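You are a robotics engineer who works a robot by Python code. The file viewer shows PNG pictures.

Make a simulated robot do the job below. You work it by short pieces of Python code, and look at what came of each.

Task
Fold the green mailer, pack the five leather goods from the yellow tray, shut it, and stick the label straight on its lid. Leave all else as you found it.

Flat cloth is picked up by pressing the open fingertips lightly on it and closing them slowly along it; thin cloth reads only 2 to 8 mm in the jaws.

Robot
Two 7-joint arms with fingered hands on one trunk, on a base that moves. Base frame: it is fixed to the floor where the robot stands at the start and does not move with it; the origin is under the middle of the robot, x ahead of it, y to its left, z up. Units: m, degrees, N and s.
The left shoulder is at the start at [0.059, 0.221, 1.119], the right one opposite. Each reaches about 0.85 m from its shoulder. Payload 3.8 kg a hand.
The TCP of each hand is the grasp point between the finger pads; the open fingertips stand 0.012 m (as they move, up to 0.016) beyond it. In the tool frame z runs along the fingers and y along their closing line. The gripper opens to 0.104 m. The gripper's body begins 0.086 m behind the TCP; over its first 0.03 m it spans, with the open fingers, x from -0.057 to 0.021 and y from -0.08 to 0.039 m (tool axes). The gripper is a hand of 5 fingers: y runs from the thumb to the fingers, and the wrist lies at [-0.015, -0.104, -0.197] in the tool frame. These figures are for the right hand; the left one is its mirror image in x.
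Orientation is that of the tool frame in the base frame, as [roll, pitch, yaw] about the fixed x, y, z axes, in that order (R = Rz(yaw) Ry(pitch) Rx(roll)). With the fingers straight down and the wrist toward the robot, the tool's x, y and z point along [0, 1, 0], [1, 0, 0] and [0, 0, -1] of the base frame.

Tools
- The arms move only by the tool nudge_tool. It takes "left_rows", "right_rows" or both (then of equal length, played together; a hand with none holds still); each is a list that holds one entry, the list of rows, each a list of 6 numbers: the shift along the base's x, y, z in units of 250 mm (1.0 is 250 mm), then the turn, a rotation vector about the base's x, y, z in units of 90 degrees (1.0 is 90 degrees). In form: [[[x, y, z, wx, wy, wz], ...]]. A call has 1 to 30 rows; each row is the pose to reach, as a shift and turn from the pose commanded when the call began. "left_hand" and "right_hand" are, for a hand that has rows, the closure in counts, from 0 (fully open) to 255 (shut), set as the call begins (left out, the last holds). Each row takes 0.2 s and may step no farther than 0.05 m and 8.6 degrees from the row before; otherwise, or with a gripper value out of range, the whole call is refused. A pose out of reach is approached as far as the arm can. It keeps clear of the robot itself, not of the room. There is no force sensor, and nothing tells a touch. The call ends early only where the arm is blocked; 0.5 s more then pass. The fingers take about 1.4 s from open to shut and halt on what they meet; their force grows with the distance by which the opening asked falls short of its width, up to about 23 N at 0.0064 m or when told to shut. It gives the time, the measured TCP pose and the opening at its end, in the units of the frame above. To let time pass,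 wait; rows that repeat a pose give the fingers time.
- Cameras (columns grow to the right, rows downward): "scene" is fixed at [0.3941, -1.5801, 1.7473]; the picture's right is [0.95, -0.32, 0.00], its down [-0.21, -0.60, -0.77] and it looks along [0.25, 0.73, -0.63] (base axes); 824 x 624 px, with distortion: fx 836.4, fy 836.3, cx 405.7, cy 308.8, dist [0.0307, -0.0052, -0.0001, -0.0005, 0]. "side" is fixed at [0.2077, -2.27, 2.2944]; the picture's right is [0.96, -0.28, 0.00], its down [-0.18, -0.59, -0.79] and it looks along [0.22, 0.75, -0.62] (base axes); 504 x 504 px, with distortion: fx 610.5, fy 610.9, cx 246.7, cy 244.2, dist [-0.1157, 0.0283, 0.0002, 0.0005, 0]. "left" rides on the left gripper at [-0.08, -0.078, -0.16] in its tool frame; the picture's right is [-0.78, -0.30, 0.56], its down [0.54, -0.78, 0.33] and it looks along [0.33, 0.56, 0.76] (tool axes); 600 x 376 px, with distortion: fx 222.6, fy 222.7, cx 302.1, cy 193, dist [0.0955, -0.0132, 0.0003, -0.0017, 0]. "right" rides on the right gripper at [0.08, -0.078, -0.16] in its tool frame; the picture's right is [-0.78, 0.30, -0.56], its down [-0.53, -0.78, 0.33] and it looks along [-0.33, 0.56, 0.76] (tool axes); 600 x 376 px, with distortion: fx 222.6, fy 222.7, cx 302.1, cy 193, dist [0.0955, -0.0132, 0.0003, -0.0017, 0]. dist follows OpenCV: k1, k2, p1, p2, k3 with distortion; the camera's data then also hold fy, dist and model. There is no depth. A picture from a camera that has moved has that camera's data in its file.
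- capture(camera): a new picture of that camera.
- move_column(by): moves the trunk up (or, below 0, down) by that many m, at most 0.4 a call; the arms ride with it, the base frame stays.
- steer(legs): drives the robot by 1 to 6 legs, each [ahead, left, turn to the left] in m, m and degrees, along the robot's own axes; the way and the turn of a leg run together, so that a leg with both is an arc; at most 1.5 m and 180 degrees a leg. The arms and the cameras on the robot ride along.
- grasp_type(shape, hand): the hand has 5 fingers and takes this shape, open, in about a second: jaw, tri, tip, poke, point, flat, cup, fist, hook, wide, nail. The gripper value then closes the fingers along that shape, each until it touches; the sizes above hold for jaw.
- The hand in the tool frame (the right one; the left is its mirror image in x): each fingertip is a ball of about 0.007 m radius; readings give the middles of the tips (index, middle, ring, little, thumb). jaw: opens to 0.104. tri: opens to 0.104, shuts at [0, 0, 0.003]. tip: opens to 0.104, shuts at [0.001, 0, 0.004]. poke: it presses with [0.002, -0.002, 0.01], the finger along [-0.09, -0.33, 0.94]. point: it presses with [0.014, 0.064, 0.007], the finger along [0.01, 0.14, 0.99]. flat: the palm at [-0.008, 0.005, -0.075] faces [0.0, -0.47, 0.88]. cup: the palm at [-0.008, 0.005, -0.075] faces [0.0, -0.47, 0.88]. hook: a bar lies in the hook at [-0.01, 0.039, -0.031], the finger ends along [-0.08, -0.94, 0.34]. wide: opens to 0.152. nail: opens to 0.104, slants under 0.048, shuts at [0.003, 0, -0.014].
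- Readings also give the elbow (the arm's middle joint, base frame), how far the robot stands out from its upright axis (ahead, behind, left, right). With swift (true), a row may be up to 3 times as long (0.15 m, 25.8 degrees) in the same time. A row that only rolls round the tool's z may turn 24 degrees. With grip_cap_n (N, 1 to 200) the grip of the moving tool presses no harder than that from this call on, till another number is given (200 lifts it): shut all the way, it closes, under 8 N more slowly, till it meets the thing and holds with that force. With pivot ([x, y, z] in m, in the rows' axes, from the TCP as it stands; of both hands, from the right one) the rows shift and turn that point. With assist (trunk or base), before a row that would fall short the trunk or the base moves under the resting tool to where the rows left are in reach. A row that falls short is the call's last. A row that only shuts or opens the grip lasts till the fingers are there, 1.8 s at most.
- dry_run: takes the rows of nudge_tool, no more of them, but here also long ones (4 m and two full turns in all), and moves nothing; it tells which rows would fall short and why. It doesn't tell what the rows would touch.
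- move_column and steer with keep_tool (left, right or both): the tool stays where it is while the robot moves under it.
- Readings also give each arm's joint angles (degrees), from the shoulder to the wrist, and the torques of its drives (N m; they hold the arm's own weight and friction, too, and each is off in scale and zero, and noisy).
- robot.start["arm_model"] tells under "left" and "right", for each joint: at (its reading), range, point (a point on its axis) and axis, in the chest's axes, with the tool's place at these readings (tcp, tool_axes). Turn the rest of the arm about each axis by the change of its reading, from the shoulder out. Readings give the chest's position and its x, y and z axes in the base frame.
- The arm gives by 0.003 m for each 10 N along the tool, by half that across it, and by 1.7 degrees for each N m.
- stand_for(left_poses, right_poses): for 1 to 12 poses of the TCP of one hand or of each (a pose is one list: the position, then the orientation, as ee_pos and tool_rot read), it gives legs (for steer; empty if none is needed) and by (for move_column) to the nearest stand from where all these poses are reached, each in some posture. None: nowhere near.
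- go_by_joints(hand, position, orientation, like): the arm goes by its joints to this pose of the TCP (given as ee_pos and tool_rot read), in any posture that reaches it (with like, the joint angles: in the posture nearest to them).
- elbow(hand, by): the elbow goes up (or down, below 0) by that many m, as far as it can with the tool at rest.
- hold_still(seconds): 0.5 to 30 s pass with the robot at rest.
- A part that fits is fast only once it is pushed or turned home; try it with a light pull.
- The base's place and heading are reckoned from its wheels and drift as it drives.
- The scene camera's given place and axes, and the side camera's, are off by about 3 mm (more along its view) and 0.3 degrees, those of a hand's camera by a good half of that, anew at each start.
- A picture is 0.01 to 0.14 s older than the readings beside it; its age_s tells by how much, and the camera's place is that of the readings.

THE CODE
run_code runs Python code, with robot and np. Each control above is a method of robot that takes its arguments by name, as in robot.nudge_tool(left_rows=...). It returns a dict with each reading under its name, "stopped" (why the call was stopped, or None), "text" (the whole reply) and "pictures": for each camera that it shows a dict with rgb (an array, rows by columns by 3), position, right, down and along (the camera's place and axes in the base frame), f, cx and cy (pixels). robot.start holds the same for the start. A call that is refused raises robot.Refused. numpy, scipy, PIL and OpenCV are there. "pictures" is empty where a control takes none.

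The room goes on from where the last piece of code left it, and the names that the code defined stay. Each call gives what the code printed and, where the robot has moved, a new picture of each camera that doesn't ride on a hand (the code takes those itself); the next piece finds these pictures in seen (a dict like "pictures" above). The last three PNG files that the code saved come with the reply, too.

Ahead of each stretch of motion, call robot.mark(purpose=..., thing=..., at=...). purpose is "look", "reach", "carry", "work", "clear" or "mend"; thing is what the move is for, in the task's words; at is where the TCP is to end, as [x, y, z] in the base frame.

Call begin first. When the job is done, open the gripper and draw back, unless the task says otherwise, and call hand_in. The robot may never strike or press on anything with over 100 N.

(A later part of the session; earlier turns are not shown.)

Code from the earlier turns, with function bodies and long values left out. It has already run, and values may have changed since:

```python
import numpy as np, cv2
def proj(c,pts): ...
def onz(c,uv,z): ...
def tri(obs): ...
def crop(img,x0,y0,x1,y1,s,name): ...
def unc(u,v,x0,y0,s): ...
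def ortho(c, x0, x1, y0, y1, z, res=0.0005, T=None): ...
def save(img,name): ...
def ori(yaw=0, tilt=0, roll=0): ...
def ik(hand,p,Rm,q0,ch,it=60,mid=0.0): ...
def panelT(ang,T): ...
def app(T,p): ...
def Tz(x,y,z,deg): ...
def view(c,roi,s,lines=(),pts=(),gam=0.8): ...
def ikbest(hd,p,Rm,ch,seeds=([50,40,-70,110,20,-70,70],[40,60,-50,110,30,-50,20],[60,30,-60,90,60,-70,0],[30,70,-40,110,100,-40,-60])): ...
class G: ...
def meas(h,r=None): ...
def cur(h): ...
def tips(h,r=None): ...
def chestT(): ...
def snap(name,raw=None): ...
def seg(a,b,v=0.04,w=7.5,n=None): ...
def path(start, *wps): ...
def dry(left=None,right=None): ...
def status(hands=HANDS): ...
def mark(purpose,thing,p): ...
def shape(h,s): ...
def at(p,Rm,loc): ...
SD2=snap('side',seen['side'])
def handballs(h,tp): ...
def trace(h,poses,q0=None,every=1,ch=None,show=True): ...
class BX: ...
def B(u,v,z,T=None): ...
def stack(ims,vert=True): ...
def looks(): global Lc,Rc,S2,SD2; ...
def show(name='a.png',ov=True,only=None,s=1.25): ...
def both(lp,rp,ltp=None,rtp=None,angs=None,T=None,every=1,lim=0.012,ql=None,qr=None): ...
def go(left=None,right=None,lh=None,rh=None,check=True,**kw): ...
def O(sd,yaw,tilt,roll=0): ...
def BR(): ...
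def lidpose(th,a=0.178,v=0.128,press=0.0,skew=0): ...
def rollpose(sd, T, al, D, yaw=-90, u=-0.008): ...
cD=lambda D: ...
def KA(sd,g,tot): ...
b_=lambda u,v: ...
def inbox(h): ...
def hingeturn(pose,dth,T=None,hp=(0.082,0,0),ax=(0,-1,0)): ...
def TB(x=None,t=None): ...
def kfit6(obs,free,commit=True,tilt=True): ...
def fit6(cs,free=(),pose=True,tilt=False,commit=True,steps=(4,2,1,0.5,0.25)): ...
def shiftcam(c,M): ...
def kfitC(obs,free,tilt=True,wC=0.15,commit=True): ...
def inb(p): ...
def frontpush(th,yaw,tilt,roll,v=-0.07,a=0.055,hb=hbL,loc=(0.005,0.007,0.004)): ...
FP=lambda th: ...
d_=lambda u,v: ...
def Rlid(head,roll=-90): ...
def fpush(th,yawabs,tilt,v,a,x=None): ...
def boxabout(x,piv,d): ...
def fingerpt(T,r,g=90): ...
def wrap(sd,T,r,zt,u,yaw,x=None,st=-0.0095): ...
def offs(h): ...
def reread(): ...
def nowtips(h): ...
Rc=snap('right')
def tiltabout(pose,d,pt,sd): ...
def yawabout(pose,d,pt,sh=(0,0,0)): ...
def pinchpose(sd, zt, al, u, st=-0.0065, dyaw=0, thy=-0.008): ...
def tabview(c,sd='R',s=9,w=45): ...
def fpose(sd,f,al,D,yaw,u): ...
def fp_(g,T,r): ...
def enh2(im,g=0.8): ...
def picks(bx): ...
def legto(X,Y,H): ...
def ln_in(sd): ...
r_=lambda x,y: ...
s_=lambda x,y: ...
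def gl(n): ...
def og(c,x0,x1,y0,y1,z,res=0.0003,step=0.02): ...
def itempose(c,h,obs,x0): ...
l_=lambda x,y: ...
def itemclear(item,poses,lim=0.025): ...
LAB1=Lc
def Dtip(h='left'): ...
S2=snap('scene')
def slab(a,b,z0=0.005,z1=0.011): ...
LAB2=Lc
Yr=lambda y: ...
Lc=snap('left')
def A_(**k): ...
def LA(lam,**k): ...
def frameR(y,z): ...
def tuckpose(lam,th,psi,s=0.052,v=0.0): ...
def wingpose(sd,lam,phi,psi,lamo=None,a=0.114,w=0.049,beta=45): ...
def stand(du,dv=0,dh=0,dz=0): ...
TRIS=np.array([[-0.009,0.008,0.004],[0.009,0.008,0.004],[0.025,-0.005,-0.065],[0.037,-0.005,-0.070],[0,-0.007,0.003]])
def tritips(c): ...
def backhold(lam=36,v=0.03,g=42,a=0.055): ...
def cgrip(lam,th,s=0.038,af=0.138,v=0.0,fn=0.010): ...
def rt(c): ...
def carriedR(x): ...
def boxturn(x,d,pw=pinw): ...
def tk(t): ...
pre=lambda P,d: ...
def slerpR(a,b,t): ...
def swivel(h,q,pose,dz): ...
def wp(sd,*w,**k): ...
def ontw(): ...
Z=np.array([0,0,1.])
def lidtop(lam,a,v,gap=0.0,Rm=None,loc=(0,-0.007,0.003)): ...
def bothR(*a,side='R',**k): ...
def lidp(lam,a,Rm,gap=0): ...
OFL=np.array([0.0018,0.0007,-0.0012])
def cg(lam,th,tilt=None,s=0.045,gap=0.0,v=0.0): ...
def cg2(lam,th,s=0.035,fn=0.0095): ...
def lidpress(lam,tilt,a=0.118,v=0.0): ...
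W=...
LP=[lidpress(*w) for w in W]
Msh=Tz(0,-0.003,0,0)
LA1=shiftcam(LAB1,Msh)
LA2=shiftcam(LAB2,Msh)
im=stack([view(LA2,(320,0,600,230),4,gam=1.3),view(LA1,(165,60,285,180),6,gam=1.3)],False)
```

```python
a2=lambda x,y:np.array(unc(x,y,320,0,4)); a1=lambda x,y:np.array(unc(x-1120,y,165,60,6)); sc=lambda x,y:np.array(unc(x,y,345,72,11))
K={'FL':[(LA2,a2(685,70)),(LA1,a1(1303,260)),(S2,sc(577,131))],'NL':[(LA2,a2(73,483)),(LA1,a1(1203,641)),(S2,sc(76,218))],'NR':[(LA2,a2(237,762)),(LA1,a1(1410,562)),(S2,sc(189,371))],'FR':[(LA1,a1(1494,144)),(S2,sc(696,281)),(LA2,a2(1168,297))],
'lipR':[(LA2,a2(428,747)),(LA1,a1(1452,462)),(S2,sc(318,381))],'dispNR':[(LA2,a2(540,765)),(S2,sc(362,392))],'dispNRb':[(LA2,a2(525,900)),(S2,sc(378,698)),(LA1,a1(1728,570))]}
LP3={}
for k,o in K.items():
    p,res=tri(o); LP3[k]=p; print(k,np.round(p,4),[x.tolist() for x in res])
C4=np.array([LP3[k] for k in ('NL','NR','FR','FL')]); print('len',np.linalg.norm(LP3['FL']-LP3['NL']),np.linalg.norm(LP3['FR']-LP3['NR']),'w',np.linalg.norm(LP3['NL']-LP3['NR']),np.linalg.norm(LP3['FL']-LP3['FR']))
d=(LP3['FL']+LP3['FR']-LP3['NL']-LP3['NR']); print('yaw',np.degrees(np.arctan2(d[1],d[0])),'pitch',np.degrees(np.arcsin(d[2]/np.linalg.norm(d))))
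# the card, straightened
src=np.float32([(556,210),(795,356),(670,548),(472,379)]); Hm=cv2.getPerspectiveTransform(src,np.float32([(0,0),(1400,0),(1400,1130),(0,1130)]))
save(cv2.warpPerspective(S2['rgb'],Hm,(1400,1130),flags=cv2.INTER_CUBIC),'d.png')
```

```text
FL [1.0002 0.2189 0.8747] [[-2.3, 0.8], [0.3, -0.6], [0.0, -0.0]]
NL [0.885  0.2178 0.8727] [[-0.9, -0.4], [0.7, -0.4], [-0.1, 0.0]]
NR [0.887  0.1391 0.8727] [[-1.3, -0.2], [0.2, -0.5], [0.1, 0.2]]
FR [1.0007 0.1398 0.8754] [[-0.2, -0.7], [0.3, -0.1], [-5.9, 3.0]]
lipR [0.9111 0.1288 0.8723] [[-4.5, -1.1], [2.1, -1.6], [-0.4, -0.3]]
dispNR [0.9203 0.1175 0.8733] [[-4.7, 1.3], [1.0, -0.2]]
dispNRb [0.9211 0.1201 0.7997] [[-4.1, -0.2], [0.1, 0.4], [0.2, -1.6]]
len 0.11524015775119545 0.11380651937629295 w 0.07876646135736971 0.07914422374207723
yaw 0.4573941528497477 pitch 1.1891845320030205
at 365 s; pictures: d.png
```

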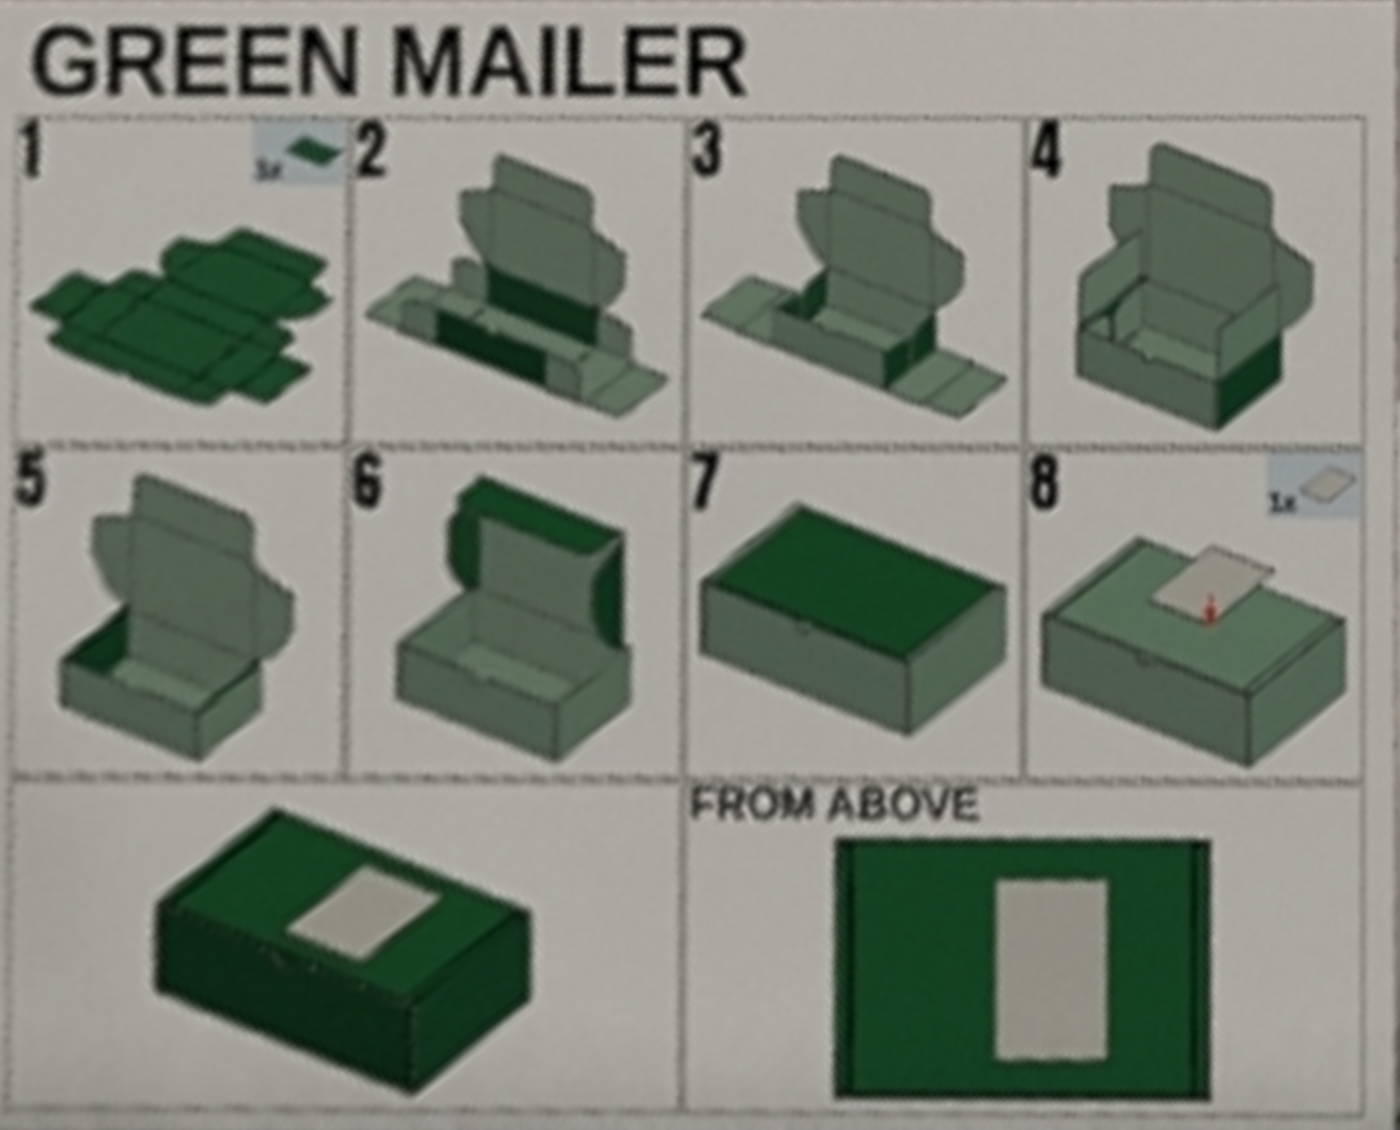

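```python
U,V=BR()[:,0],BR()[:,1]; pl,Rl=cur('left'); pr,Rr=cur('right')
mark('clear','green mailer lid',pl+0.05*Z+0.03*V)
LP=path((pl,Rl),(pl+0.015*Z,Rl,0.012),(pl+0.05*Z+0.035*V,O('L',4,3),0.03,6))
RP=path((pr,Rr),(pr+0.012*U+0.004*Z,Rr,0.01),(B(0.108,0,0.115),Rr,0.025))
go(left=LP,right=RP)
looks(); BX.a=LA(0,tuck=88); fit6([S2,Rc,Lc],['lid'],steps=(1,0.5,0.25)); print('lam',180-BX.a['back']-BX.a['lid']); show(only=['front','back','lid','outL','outR'],ov=False)
save(view(S2,(240,190,380,325),7,gam=0.55),'e.png')
```

```text
left t 366.2 p [ 0.6027 -0.2853  0.9394] off mm [-3.6 -0.8  0.7] deg 0.4 gap 0.0465 q [ 59  26 -74 114  26 -82  63]
  right t 366.2 p [ 0.7427 -0.3949  0.9162] off mm [-2.1 -1.  -0.8] deg 0.2 gap 0.0001 q [ 57  22 -48  75  34 -87  44]
box [  0.6471  -0.3451 -25.9482] tilt [0. 0. 0.] {'front': 88.9, 'back': 88.7, 'lid': 108.3, 'ebL': 89.0, 'efL': 89.0, 'topL': 90.0, 'outL': 90.0, 'ebR': 90.0, 'efR': 90.0, 'topR': 90.0, 'outR': 90.0, 'inR': 90.0, 'inL': 90.0, 'wingL': 90.0, 'wingR': 90.0, 'tuck': 88.0}
lam -17.026679377686946
scene roi (225, 171, 394, 344) scale 3.200
at 366 s; pictures: scene, side, a.png, e.png
```

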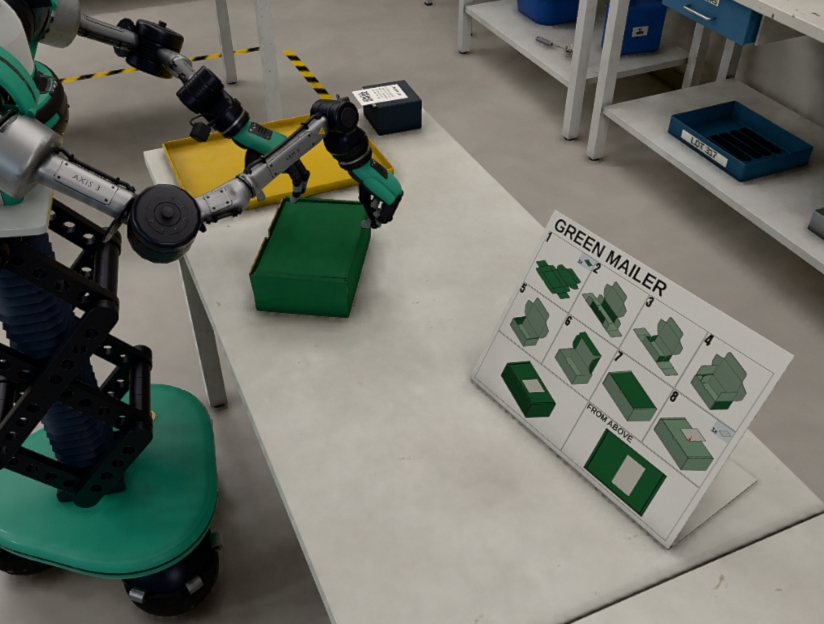

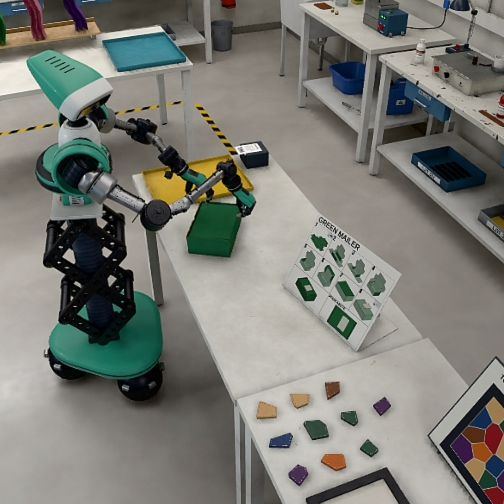

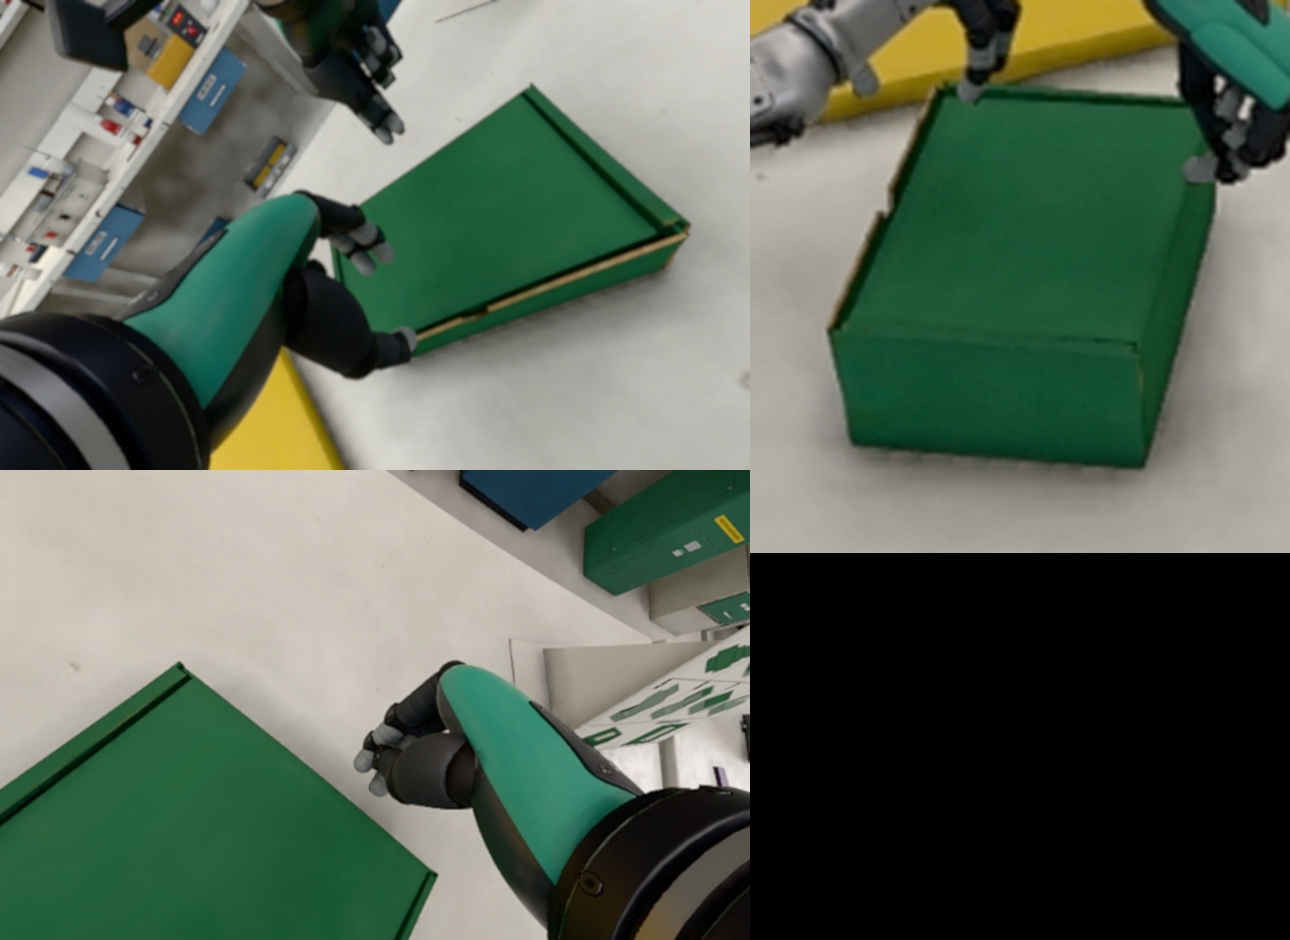

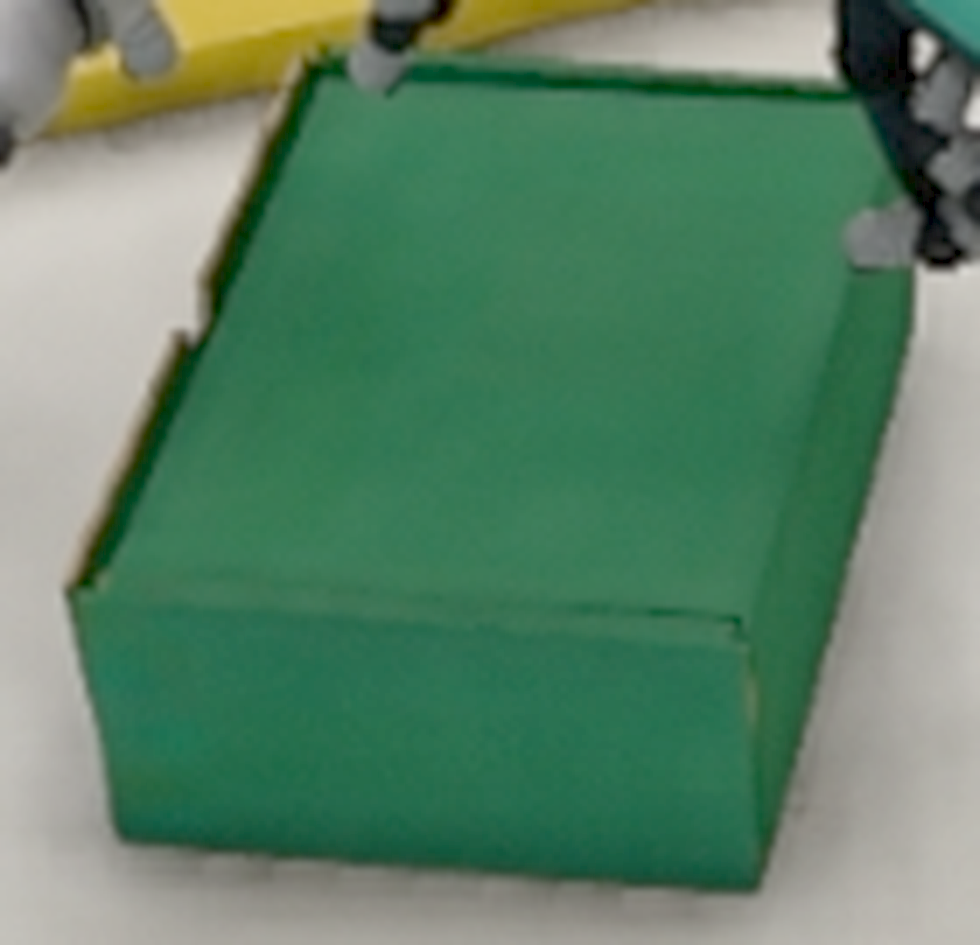

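```python
BX.a=LA(0,tuck=88)
import inspect
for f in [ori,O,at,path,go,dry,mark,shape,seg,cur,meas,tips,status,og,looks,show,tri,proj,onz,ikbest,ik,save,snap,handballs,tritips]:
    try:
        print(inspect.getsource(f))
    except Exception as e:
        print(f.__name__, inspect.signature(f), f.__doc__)
status()
```

```text
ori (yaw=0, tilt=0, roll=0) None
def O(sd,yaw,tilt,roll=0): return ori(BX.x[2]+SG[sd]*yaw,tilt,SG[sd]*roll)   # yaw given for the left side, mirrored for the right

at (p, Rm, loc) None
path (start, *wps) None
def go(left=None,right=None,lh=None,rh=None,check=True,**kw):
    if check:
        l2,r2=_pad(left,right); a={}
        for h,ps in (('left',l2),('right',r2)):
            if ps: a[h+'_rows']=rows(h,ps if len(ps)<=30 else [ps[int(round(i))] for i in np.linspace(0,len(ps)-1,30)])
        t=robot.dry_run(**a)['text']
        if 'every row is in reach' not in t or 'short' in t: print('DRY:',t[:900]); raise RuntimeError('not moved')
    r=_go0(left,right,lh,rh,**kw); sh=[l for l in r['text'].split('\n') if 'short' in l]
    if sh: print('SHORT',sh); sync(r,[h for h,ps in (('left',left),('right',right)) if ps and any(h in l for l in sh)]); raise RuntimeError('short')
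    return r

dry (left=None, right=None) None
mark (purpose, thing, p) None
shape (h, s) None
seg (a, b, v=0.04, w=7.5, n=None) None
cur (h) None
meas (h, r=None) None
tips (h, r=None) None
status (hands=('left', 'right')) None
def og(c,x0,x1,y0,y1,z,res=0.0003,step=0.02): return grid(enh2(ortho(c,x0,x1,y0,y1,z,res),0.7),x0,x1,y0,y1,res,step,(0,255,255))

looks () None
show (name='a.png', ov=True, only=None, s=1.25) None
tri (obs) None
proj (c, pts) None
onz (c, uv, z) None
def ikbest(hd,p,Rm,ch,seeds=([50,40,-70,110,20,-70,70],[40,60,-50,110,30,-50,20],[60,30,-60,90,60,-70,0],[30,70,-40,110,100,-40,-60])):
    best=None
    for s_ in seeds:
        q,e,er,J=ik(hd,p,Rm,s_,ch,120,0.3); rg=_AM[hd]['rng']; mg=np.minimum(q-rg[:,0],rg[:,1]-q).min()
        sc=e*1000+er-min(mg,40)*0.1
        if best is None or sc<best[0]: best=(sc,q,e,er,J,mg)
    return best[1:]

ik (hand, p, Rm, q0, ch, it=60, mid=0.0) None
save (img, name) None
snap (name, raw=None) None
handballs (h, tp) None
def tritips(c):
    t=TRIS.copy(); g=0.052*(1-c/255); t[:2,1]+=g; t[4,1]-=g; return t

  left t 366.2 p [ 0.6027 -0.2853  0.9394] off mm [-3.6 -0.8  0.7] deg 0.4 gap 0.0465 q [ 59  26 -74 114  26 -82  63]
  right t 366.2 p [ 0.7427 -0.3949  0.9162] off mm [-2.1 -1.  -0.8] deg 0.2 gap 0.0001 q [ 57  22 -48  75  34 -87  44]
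at 366 s; pictures: none, as the robot has not moved
```

```python
looks()
show('a.png',ov=False)
print(ori(0,0),ori(0,60))
print(TRIS, LP3)
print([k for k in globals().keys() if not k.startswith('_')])
```

```text
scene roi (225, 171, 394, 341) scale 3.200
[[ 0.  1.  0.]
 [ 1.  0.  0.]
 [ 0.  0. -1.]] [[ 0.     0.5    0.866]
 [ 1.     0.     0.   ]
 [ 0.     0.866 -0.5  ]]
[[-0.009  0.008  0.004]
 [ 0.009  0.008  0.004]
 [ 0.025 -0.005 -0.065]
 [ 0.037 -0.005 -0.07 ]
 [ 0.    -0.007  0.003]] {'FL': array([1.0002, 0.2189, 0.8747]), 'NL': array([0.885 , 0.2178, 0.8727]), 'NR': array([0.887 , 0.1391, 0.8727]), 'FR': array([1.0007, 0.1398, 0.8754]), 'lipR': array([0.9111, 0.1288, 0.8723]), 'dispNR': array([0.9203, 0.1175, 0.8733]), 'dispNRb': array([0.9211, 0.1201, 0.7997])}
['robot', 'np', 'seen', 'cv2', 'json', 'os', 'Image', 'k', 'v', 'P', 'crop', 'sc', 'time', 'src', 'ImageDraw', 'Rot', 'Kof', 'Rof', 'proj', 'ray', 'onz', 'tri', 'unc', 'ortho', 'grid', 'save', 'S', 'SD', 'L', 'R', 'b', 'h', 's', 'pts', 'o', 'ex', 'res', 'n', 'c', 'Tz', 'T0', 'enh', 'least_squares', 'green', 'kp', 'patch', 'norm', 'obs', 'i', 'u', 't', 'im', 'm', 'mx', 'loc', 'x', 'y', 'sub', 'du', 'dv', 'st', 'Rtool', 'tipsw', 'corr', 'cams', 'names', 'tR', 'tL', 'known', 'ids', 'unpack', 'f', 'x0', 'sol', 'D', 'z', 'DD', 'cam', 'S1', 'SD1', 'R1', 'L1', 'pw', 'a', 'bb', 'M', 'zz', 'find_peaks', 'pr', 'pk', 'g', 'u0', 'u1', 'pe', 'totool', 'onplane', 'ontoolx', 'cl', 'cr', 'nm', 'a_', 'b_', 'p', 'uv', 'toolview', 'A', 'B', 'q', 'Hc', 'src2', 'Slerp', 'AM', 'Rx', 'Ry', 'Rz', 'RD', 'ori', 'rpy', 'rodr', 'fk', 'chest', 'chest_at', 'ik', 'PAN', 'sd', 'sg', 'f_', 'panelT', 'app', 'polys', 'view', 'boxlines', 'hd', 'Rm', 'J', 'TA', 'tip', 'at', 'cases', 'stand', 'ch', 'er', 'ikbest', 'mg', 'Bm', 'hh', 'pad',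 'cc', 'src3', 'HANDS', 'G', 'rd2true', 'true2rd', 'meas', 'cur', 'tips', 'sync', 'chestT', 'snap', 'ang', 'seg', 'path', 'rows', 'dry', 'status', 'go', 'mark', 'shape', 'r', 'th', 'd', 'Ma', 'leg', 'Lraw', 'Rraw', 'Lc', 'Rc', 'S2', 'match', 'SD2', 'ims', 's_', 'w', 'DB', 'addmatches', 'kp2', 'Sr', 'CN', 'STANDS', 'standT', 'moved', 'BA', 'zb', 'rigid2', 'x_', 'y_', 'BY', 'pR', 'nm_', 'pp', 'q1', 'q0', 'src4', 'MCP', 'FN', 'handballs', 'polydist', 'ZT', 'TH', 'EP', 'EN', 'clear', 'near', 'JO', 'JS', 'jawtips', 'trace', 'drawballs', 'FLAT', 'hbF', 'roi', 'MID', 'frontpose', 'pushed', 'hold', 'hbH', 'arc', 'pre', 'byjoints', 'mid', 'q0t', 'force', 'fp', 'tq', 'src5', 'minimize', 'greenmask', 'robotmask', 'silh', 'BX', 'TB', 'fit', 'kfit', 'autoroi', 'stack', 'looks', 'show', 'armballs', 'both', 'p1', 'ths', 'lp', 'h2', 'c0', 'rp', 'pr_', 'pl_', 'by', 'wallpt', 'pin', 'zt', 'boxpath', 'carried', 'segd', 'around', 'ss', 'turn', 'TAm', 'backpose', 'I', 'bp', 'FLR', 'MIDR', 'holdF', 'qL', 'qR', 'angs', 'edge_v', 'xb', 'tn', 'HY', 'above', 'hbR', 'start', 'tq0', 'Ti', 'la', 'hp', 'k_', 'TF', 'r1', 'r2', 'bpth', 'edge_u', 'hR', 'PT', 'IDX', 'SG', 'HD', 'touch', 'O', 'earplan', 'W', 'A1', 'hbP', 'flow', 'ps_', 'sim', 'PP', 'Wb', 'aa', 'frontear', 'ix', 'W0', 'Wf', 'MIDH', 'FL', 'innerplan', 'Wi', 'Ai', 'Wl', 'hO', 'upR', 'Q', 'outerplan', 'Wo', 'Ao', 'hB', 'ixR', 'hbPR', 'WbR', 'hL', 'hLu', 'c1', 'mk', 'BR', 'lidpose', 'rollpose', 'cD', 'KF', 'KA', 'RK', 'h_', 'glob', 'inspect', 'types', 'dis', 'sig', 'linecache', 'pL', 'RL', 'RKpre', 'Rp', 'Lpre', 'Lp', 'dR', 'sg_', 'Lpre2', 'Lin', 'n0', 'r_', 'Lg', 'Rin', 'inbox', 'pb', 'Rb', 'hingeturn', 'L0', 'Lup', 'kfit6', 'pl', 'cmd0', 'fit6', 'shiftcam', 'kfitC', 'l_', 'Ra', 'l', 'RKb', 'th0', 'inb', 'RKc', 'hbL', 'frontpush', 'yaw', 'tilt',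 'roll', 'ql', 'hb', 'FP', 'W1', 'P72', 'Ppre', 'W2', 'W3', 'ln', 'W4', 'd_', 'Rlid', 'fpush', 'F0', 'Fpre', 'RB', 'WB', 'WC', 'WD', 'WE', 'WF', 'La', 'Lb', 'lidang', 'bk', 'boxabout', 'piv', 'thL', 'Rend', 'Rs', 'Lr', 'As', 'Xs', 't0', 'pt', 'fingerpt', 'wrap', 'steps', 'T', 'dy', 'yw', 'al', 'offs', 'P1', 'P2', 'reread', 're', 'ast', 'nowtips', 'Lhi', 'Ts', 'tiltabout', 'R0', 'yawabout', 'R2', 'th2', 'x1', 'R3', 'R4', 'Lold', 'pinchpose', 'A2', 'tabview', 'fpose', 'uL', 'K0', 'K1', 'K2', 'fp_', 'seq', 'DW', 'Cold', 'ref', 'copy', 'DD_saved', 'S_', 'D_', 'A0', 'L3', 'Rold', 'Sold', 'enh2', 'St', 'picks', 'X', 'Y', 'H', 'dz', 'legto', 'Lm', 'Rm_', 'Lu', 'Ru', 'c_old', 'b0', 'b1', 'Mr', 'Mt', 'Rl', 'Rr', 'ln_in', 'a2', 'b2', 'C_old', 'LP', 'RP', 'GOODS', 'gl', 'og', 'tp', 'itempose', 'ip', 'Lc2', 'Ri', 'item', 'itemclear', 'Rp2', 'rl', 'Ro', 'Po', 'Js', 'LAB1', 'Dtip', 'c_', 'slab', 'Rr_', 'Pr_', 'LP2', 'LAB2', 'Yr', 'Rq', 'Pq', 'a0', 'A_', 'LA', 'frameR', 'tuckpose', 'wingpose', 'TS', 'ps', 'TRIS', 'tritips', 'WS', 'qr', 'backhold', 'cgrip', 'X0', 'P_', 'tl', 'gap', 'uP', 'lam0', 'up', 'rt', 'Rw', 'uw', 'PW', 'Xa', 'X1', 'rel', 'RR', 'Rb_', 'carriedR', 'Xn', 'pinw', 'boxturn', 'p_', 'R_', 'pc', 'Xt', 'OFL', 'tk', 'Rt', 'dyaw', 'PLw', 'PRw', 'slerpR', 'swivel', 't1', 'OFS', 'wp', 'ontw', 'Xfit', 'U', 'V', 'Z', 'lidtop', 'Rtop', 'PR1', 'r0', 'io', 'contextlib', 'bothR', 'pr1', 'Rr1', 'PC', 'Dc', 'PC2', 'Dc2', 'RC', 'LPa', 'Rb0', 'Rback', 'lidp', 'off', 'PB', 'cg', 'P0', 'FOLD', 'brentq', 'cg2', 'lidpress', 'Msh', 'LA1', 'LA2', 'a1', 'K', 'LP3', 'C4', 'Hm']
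at 366 s; pictures: a.png
```

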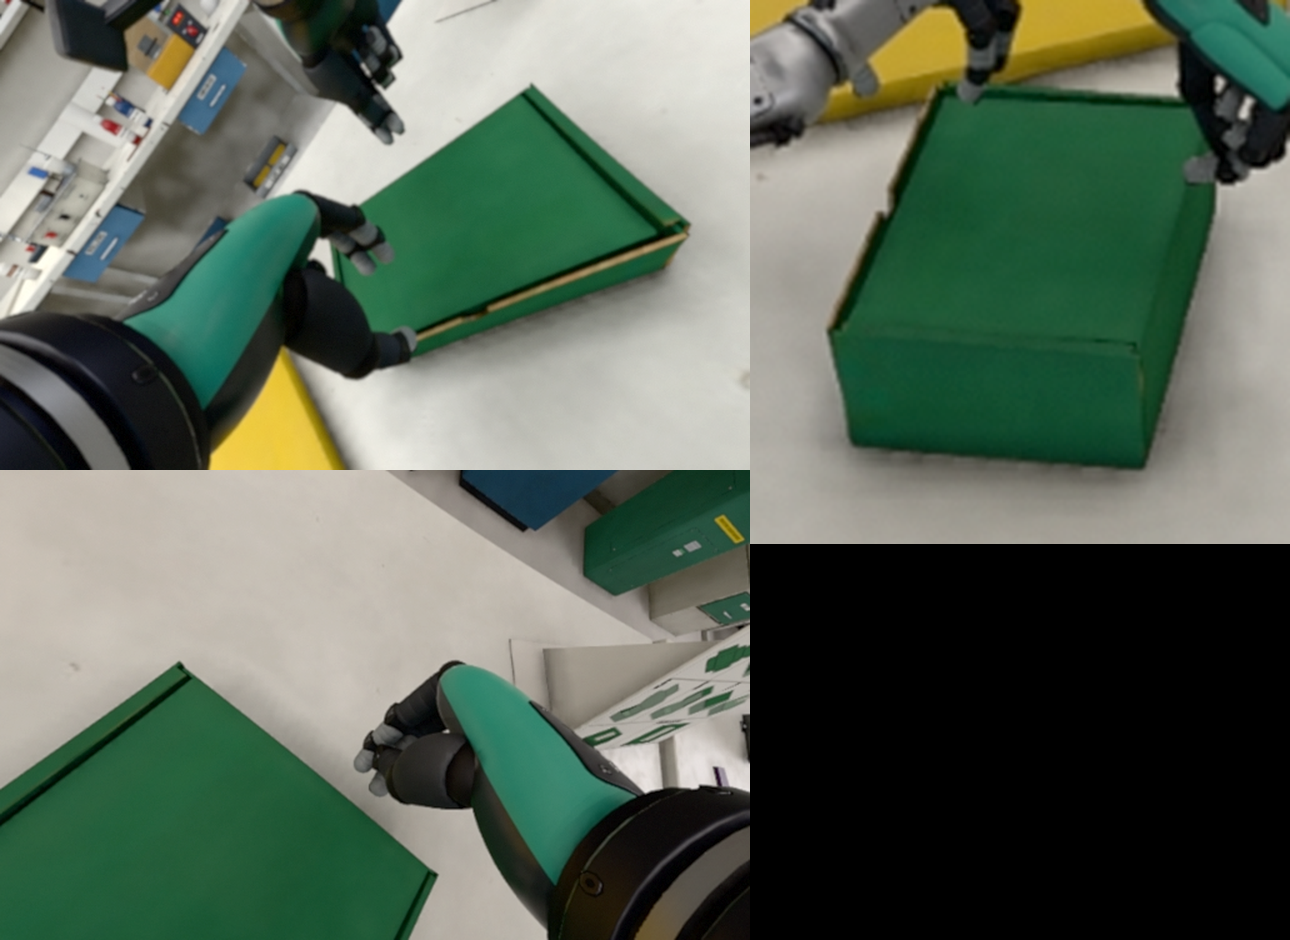

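```python
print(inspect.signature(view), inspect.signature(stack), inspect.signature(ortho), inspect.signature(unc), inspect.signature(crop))
im=S2['rgb']; save(cv2.resize(im,None,fx=1.6,fy=1.6,interpolation=cv2.INTER_CUBIC),'s.png')
uv=proj(S2,np.array([LP3['NL'],LP3['FR']])); print(uv)
x0,y0=int(uv[:,0].mean())-70,int(uv[:,1].mean())-55
save(cv2.resize(im[max(y0,0):y0+120,x0:x0+160],None,fx=7,fy=7,interpolation=cv2.INTER_CUBIC),'z.png')
save(np.vstack([cv2.resize(LA1['rgb'],None,fx=1.7,fy=1.7,interpolation=cv2.INTER_CUBIC),cv2.resize(LA2['rgb'],None,fx=1.7,fy=1.7,interpolation=cv2.INTER_CUBIC)]),'l.png')
```

```text
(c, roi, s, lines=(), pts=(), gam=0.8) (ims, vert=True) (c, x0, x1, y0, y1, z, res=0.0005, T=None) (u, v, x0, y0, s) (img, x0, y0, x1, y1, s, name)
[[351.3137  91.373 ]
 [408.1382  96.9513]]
at 366 s; pictures: s.png, z.png, l.png
```

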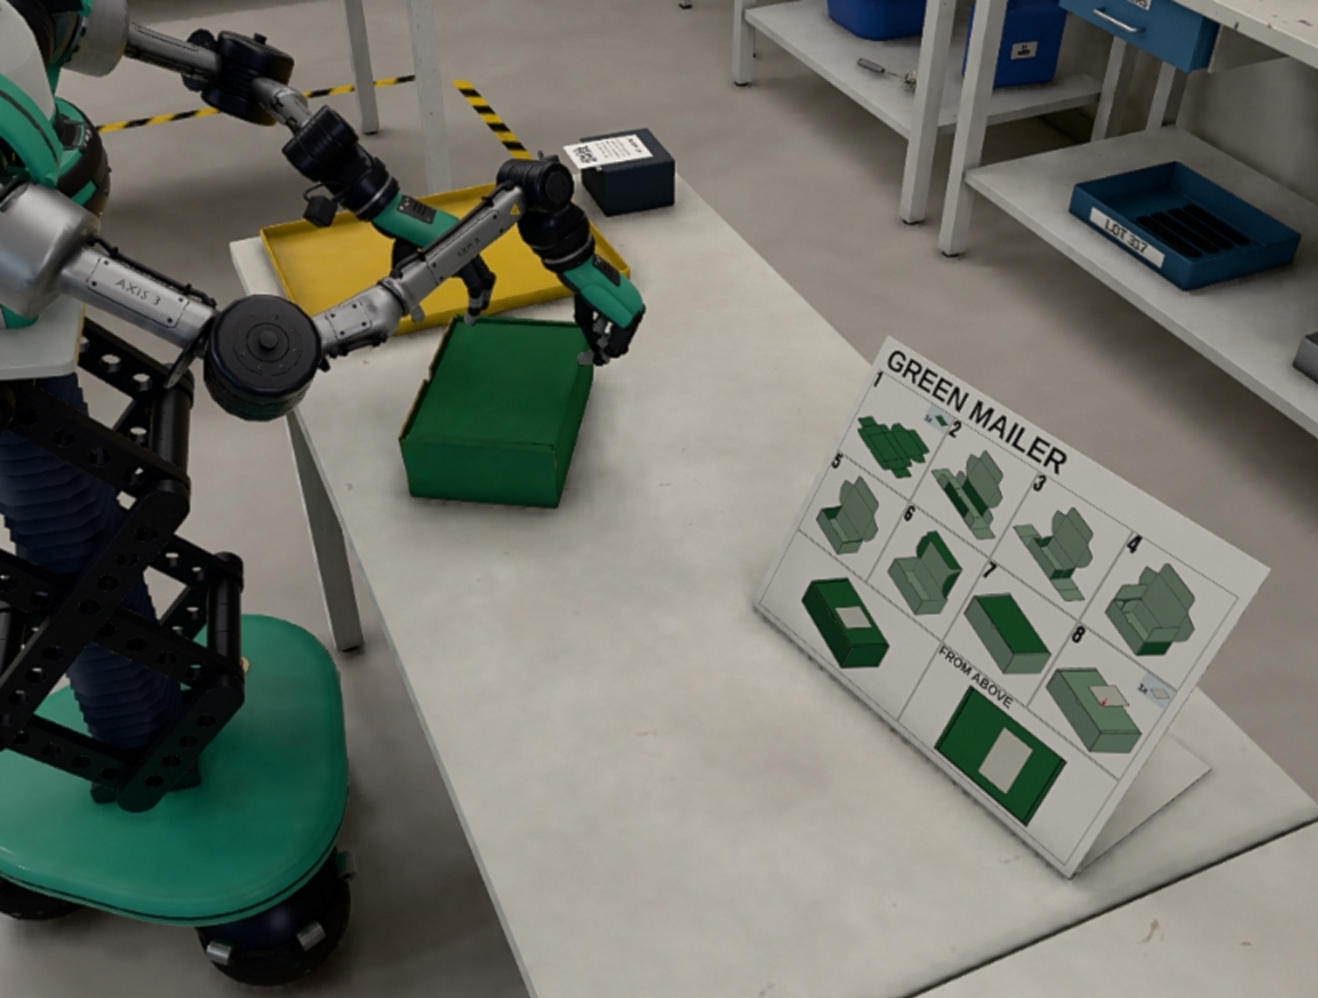

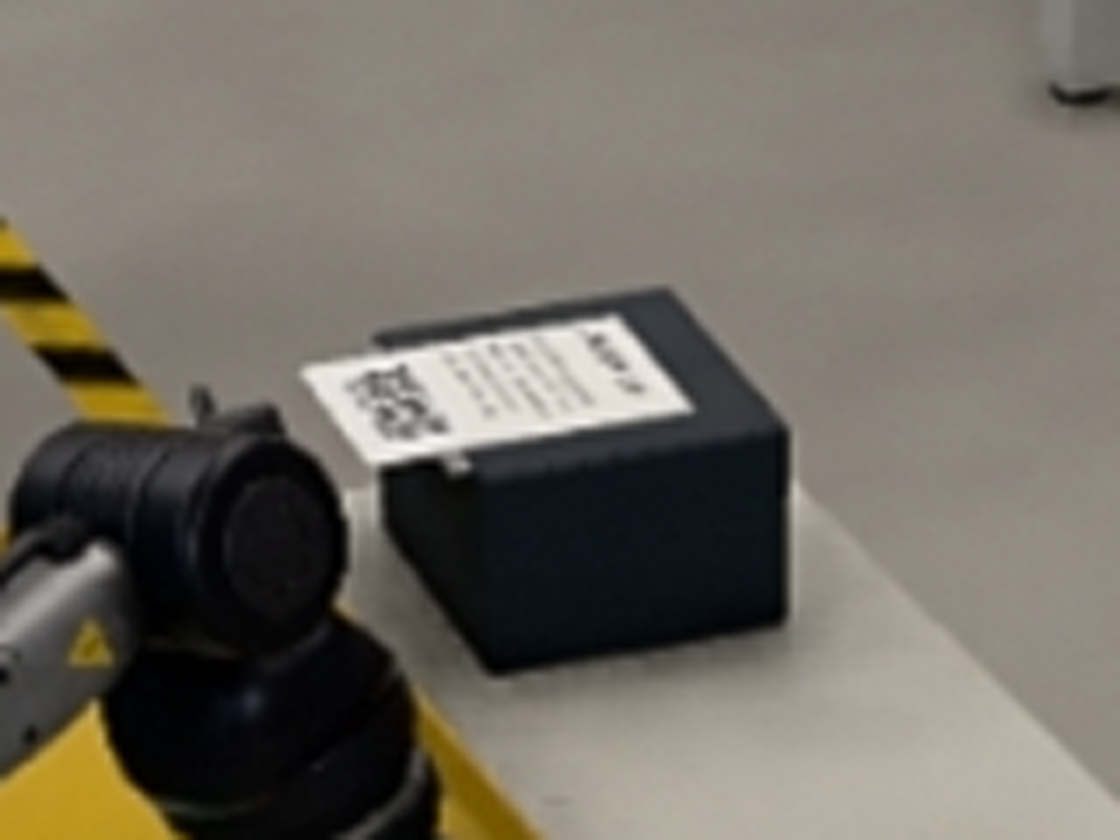

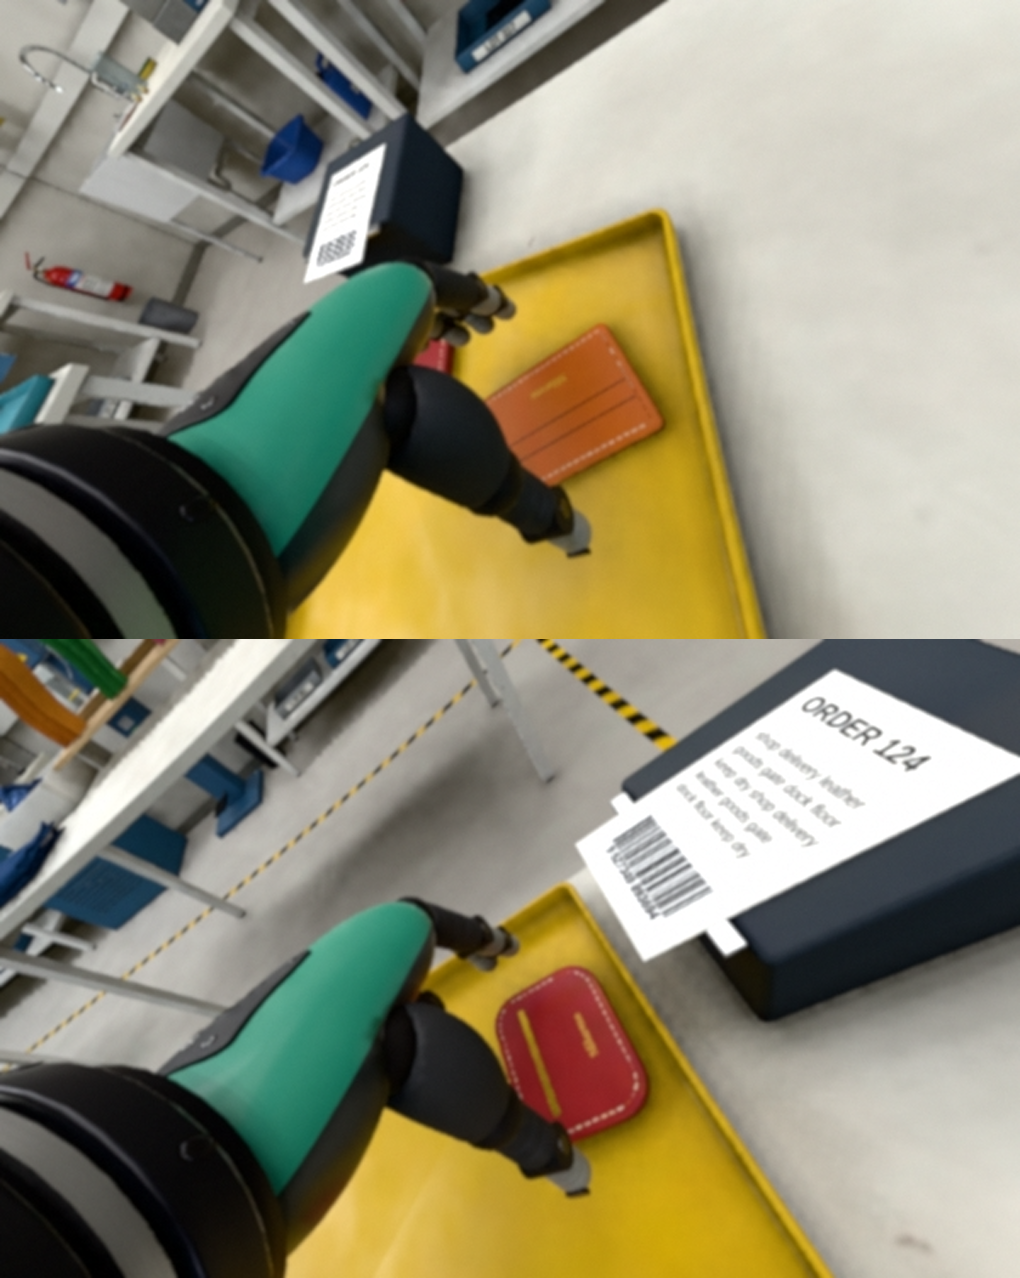

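```python
PIN=np.array([0.898,0.1785,0.873])
for tl_ in (55,62):
  Rl=ori(0.5,tl_)
  Pp=PIN-np.array([0.06,0,0])
  ps=path(cur('left'),((0.70,-0.05,0.95),ori(-5,35)),((0.80,0.15,0.89),Rl),(Pp,Rl),(PIN,Rl))
  for dz in (0,-0.1,-0.2):
    cp,cR=chestT(); ch=(cp+[0,0,dz],cR)
    print('tilt',tl_,'dz',dz)
    q0,_,_,_=ik('left',*cur('left'),G.r['left_joint angles'],ch,100,0.05)
    trace('left',ps,q0=q0,every=3,ch=ch)
r=dry(left=ps)
```

```text
tilt 55 dz 0
0 [ 58  33 -75 118  20 -79  65] err 0.000 0.0 elb [0.44 0.13 1.09] wr [ 0.5  -0.19  1.12]
3 [ 50  54 -72 126   2 -67  75] err 0.000 0.0 elb [0.38 0.22 1.1 ] wr [ 0.5  -0.09  1.09]
6 [ 39  67 -67 122 -21 -54  94] err 0.000 0.0 elb [0.33 0.26 1.13] wr [0.51 0.   1.04]
9 [ 30  68 -61 104 -49 -43 121] err 0.000 0.0 elb [0.31 0.27 1.12] wr [0.55 0.09 0.97]
12 [ 30  58 -56  74 -82 -36 153] err 0.000 0.0 elb [0.33 0.24 1.08] wr [0.6  0.18 0.91]
14 [ 50  46 -75  46 -90 -35 171] err 0.001 0.3 elb [0.4  0.19 1.08] wr [0.68 0.19 0.9 ]
tilt 55 dz -0.1
0 [ 69  32 -69 122  34 -89  64] err 0.000 0.0 elb [0.47 0.12 1.03] wr [ 0.5  -0.19  1.12]
3 [ 63  55 -68 133  19 -75  70] err 0.000 0.0 elb [0.4  0.22 1.05] wr [ 0.5  -0.09  1.09]
6 [ 53  73 -66 132  -2 -58  84] err 0.000 0.0 elb [0.33 0.28 1.07] wr [0.51 0.   1.04]
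9 [ 42  79 -64 116 -30 -43 109] err 0.000 0.0 elb [0.3  0.29 1.08] wr [0.55 0.09 0.97]
12 [ 36  71 -58  91 -61 -34 138] err 0.000 0.0 elb [0.32 0.27 1.04] wr [0.6  0.18 0.91]
14 [ 42  56 -52  69 -76 -22 146] err 0.000 0.0 elb [0.37 0.23 1.  ] wr [0.68 0.19 0.9 ]
tilt 55 dz -0.2
0 [ 82  30 -63 120  48 -96  62] err 0.000 0.0 elb [0.49 0.11 0.99] wr [ 0.5  -0.19  1.12]
3 [ 80  55 -65 132  37 -82  66] err 0.000 0.0 elb [0.42 0.22 1.  ] wr [ 0.5  -0.09  1.09]
6 [ 70  76 -64 135  19 -62  74] err 0.000 0.0 elb [0.34 0.28 1.  ] wr [0.51 0.   1.04]
9 [ 59  86 -66 124  -7 -42  94] err 0.000 0.0 elb [0.29 0.3  1.01] wr [0.55 0.09 0.97]
12 [ 52  81 -65 101 -40 -31 123] err 0.000 0.0 elb [0.3  0.29 0.99] wr [0.6  0.18 0.91]
14 [ 54  66 -59  81 -43 -20 120] err 0.000 0.0 elb [0.36 0.26 0.95] wr [0.68 0.19 0.9 ]
tilt 62 dz 0
0 [ 58  33 -75 118  20 -79  65] err 0.000 0.0 elb [0.44 0.13 1.09] wr [ 0.5  -0.19  1.12]
3 [ 50  54 -72 126   2 -67  75] err 0.000 0.0 elb [0.38 0.22 1.1 ] wr [ 0.5  -0.09  1.09]
6 [ 39  67 -67 122 -23 -54  95] err 0.000 0.0 elb [0.33 0.26 1.12] wr [0.51 0.   1.04]
9 [ 28  67 -61 102 -58 -46 127] err 0.000 0.0 elb [0.31 0.26 1.11] wr [0.54 0.09 0.95]
12 [ 31  55 -60  68 -90 -46 161] err 0.000 0.0 elb [0.34 0.23 1.07] wr [0.6  0.18 0.88]
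14 [ 49  43 -76  43 -90 -44 171] err 0.007 2.1 elb [0.4  0.17 1.07] wr [0.67 0.18 0.88]
tilt 62 dz -0.1
0 [ 69  32 -69 122  34 -89  64] err 0.000 0.0 elb [0.47 0.12 1.03] wr [ 0.5  -0.19  1.12]
3 [ 63  55 -68 133  19 -75  70] err 0.000 0.0 elb [0.4  0.22 1.05] wr [ 0.5  -0.09  1.09]
6 [ 52  74 -66 132  -3 -58  85] err 0.000 0.0 elb [0.33 0.28 1.07] wr [0.51 0.   1.04]
9 [ 40  78 -64 116 -39 -45 116] err 0.000 0.0 elb [0.3  0.29 1.07] wr [0.54 0.1  0.95]
12 [ 35  69 -59  88 -72 -41 147] err 0.000 0.0 elb [0.32 0.27 1.03] wr [0.6  0.18 0.88]
14 [ 45  55 -59  65 -87 -32 159] err 0.000 0.0 elb [0.37 0.22 1.  ] wr [0.67 0.19 0.87]
tilt 62 dz -0.2
0 [ 82  30 -63 120  48 -96  62] err 0.000 0.0 elb [0.49 0.11 0.99] wr [ 0.5  -0.19  1.12]
3 [ 80  55 -65 132  37 -82  66] err 0.000 0.0 elb [0.42 0.22 1.  ] wr [ 0.5  -0.09  1.09]
6 [ 70  76 -65 135  18 -62  75] err 0.000 0.0 elb [0.34 0.28 1.  ] wr [0.51 0.   1.04]
9 [ 57  86 -67 124 -18 -43 102] err 0.000 0.0 elb [0.29 0.3  1.01] wr [0.54 0.1  0.95]
12 [ 49  80 -66 100 -55 -37 136] err 0.000 0.0 elb [0.31 0.29 0.98] wr [0.6  0.18 0.88]
14 [ 51  65 -59  79 -65 -26 140] err 0.000 0.0 elb [0.36 0.25 0.94] wr [0.67 0.19 0.87]
dry: every row is in reach
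left fingertips at the last pose, as now bent (base frame): [[0.923, 0.166, 0.899], [0.923, 0.184, 0.899], [0.854, 0.2, 0.894], [0.847, 0.211, 0.896], [0.894, 0.175, 0.845]]
at 366 s; pictures: scene, side
```

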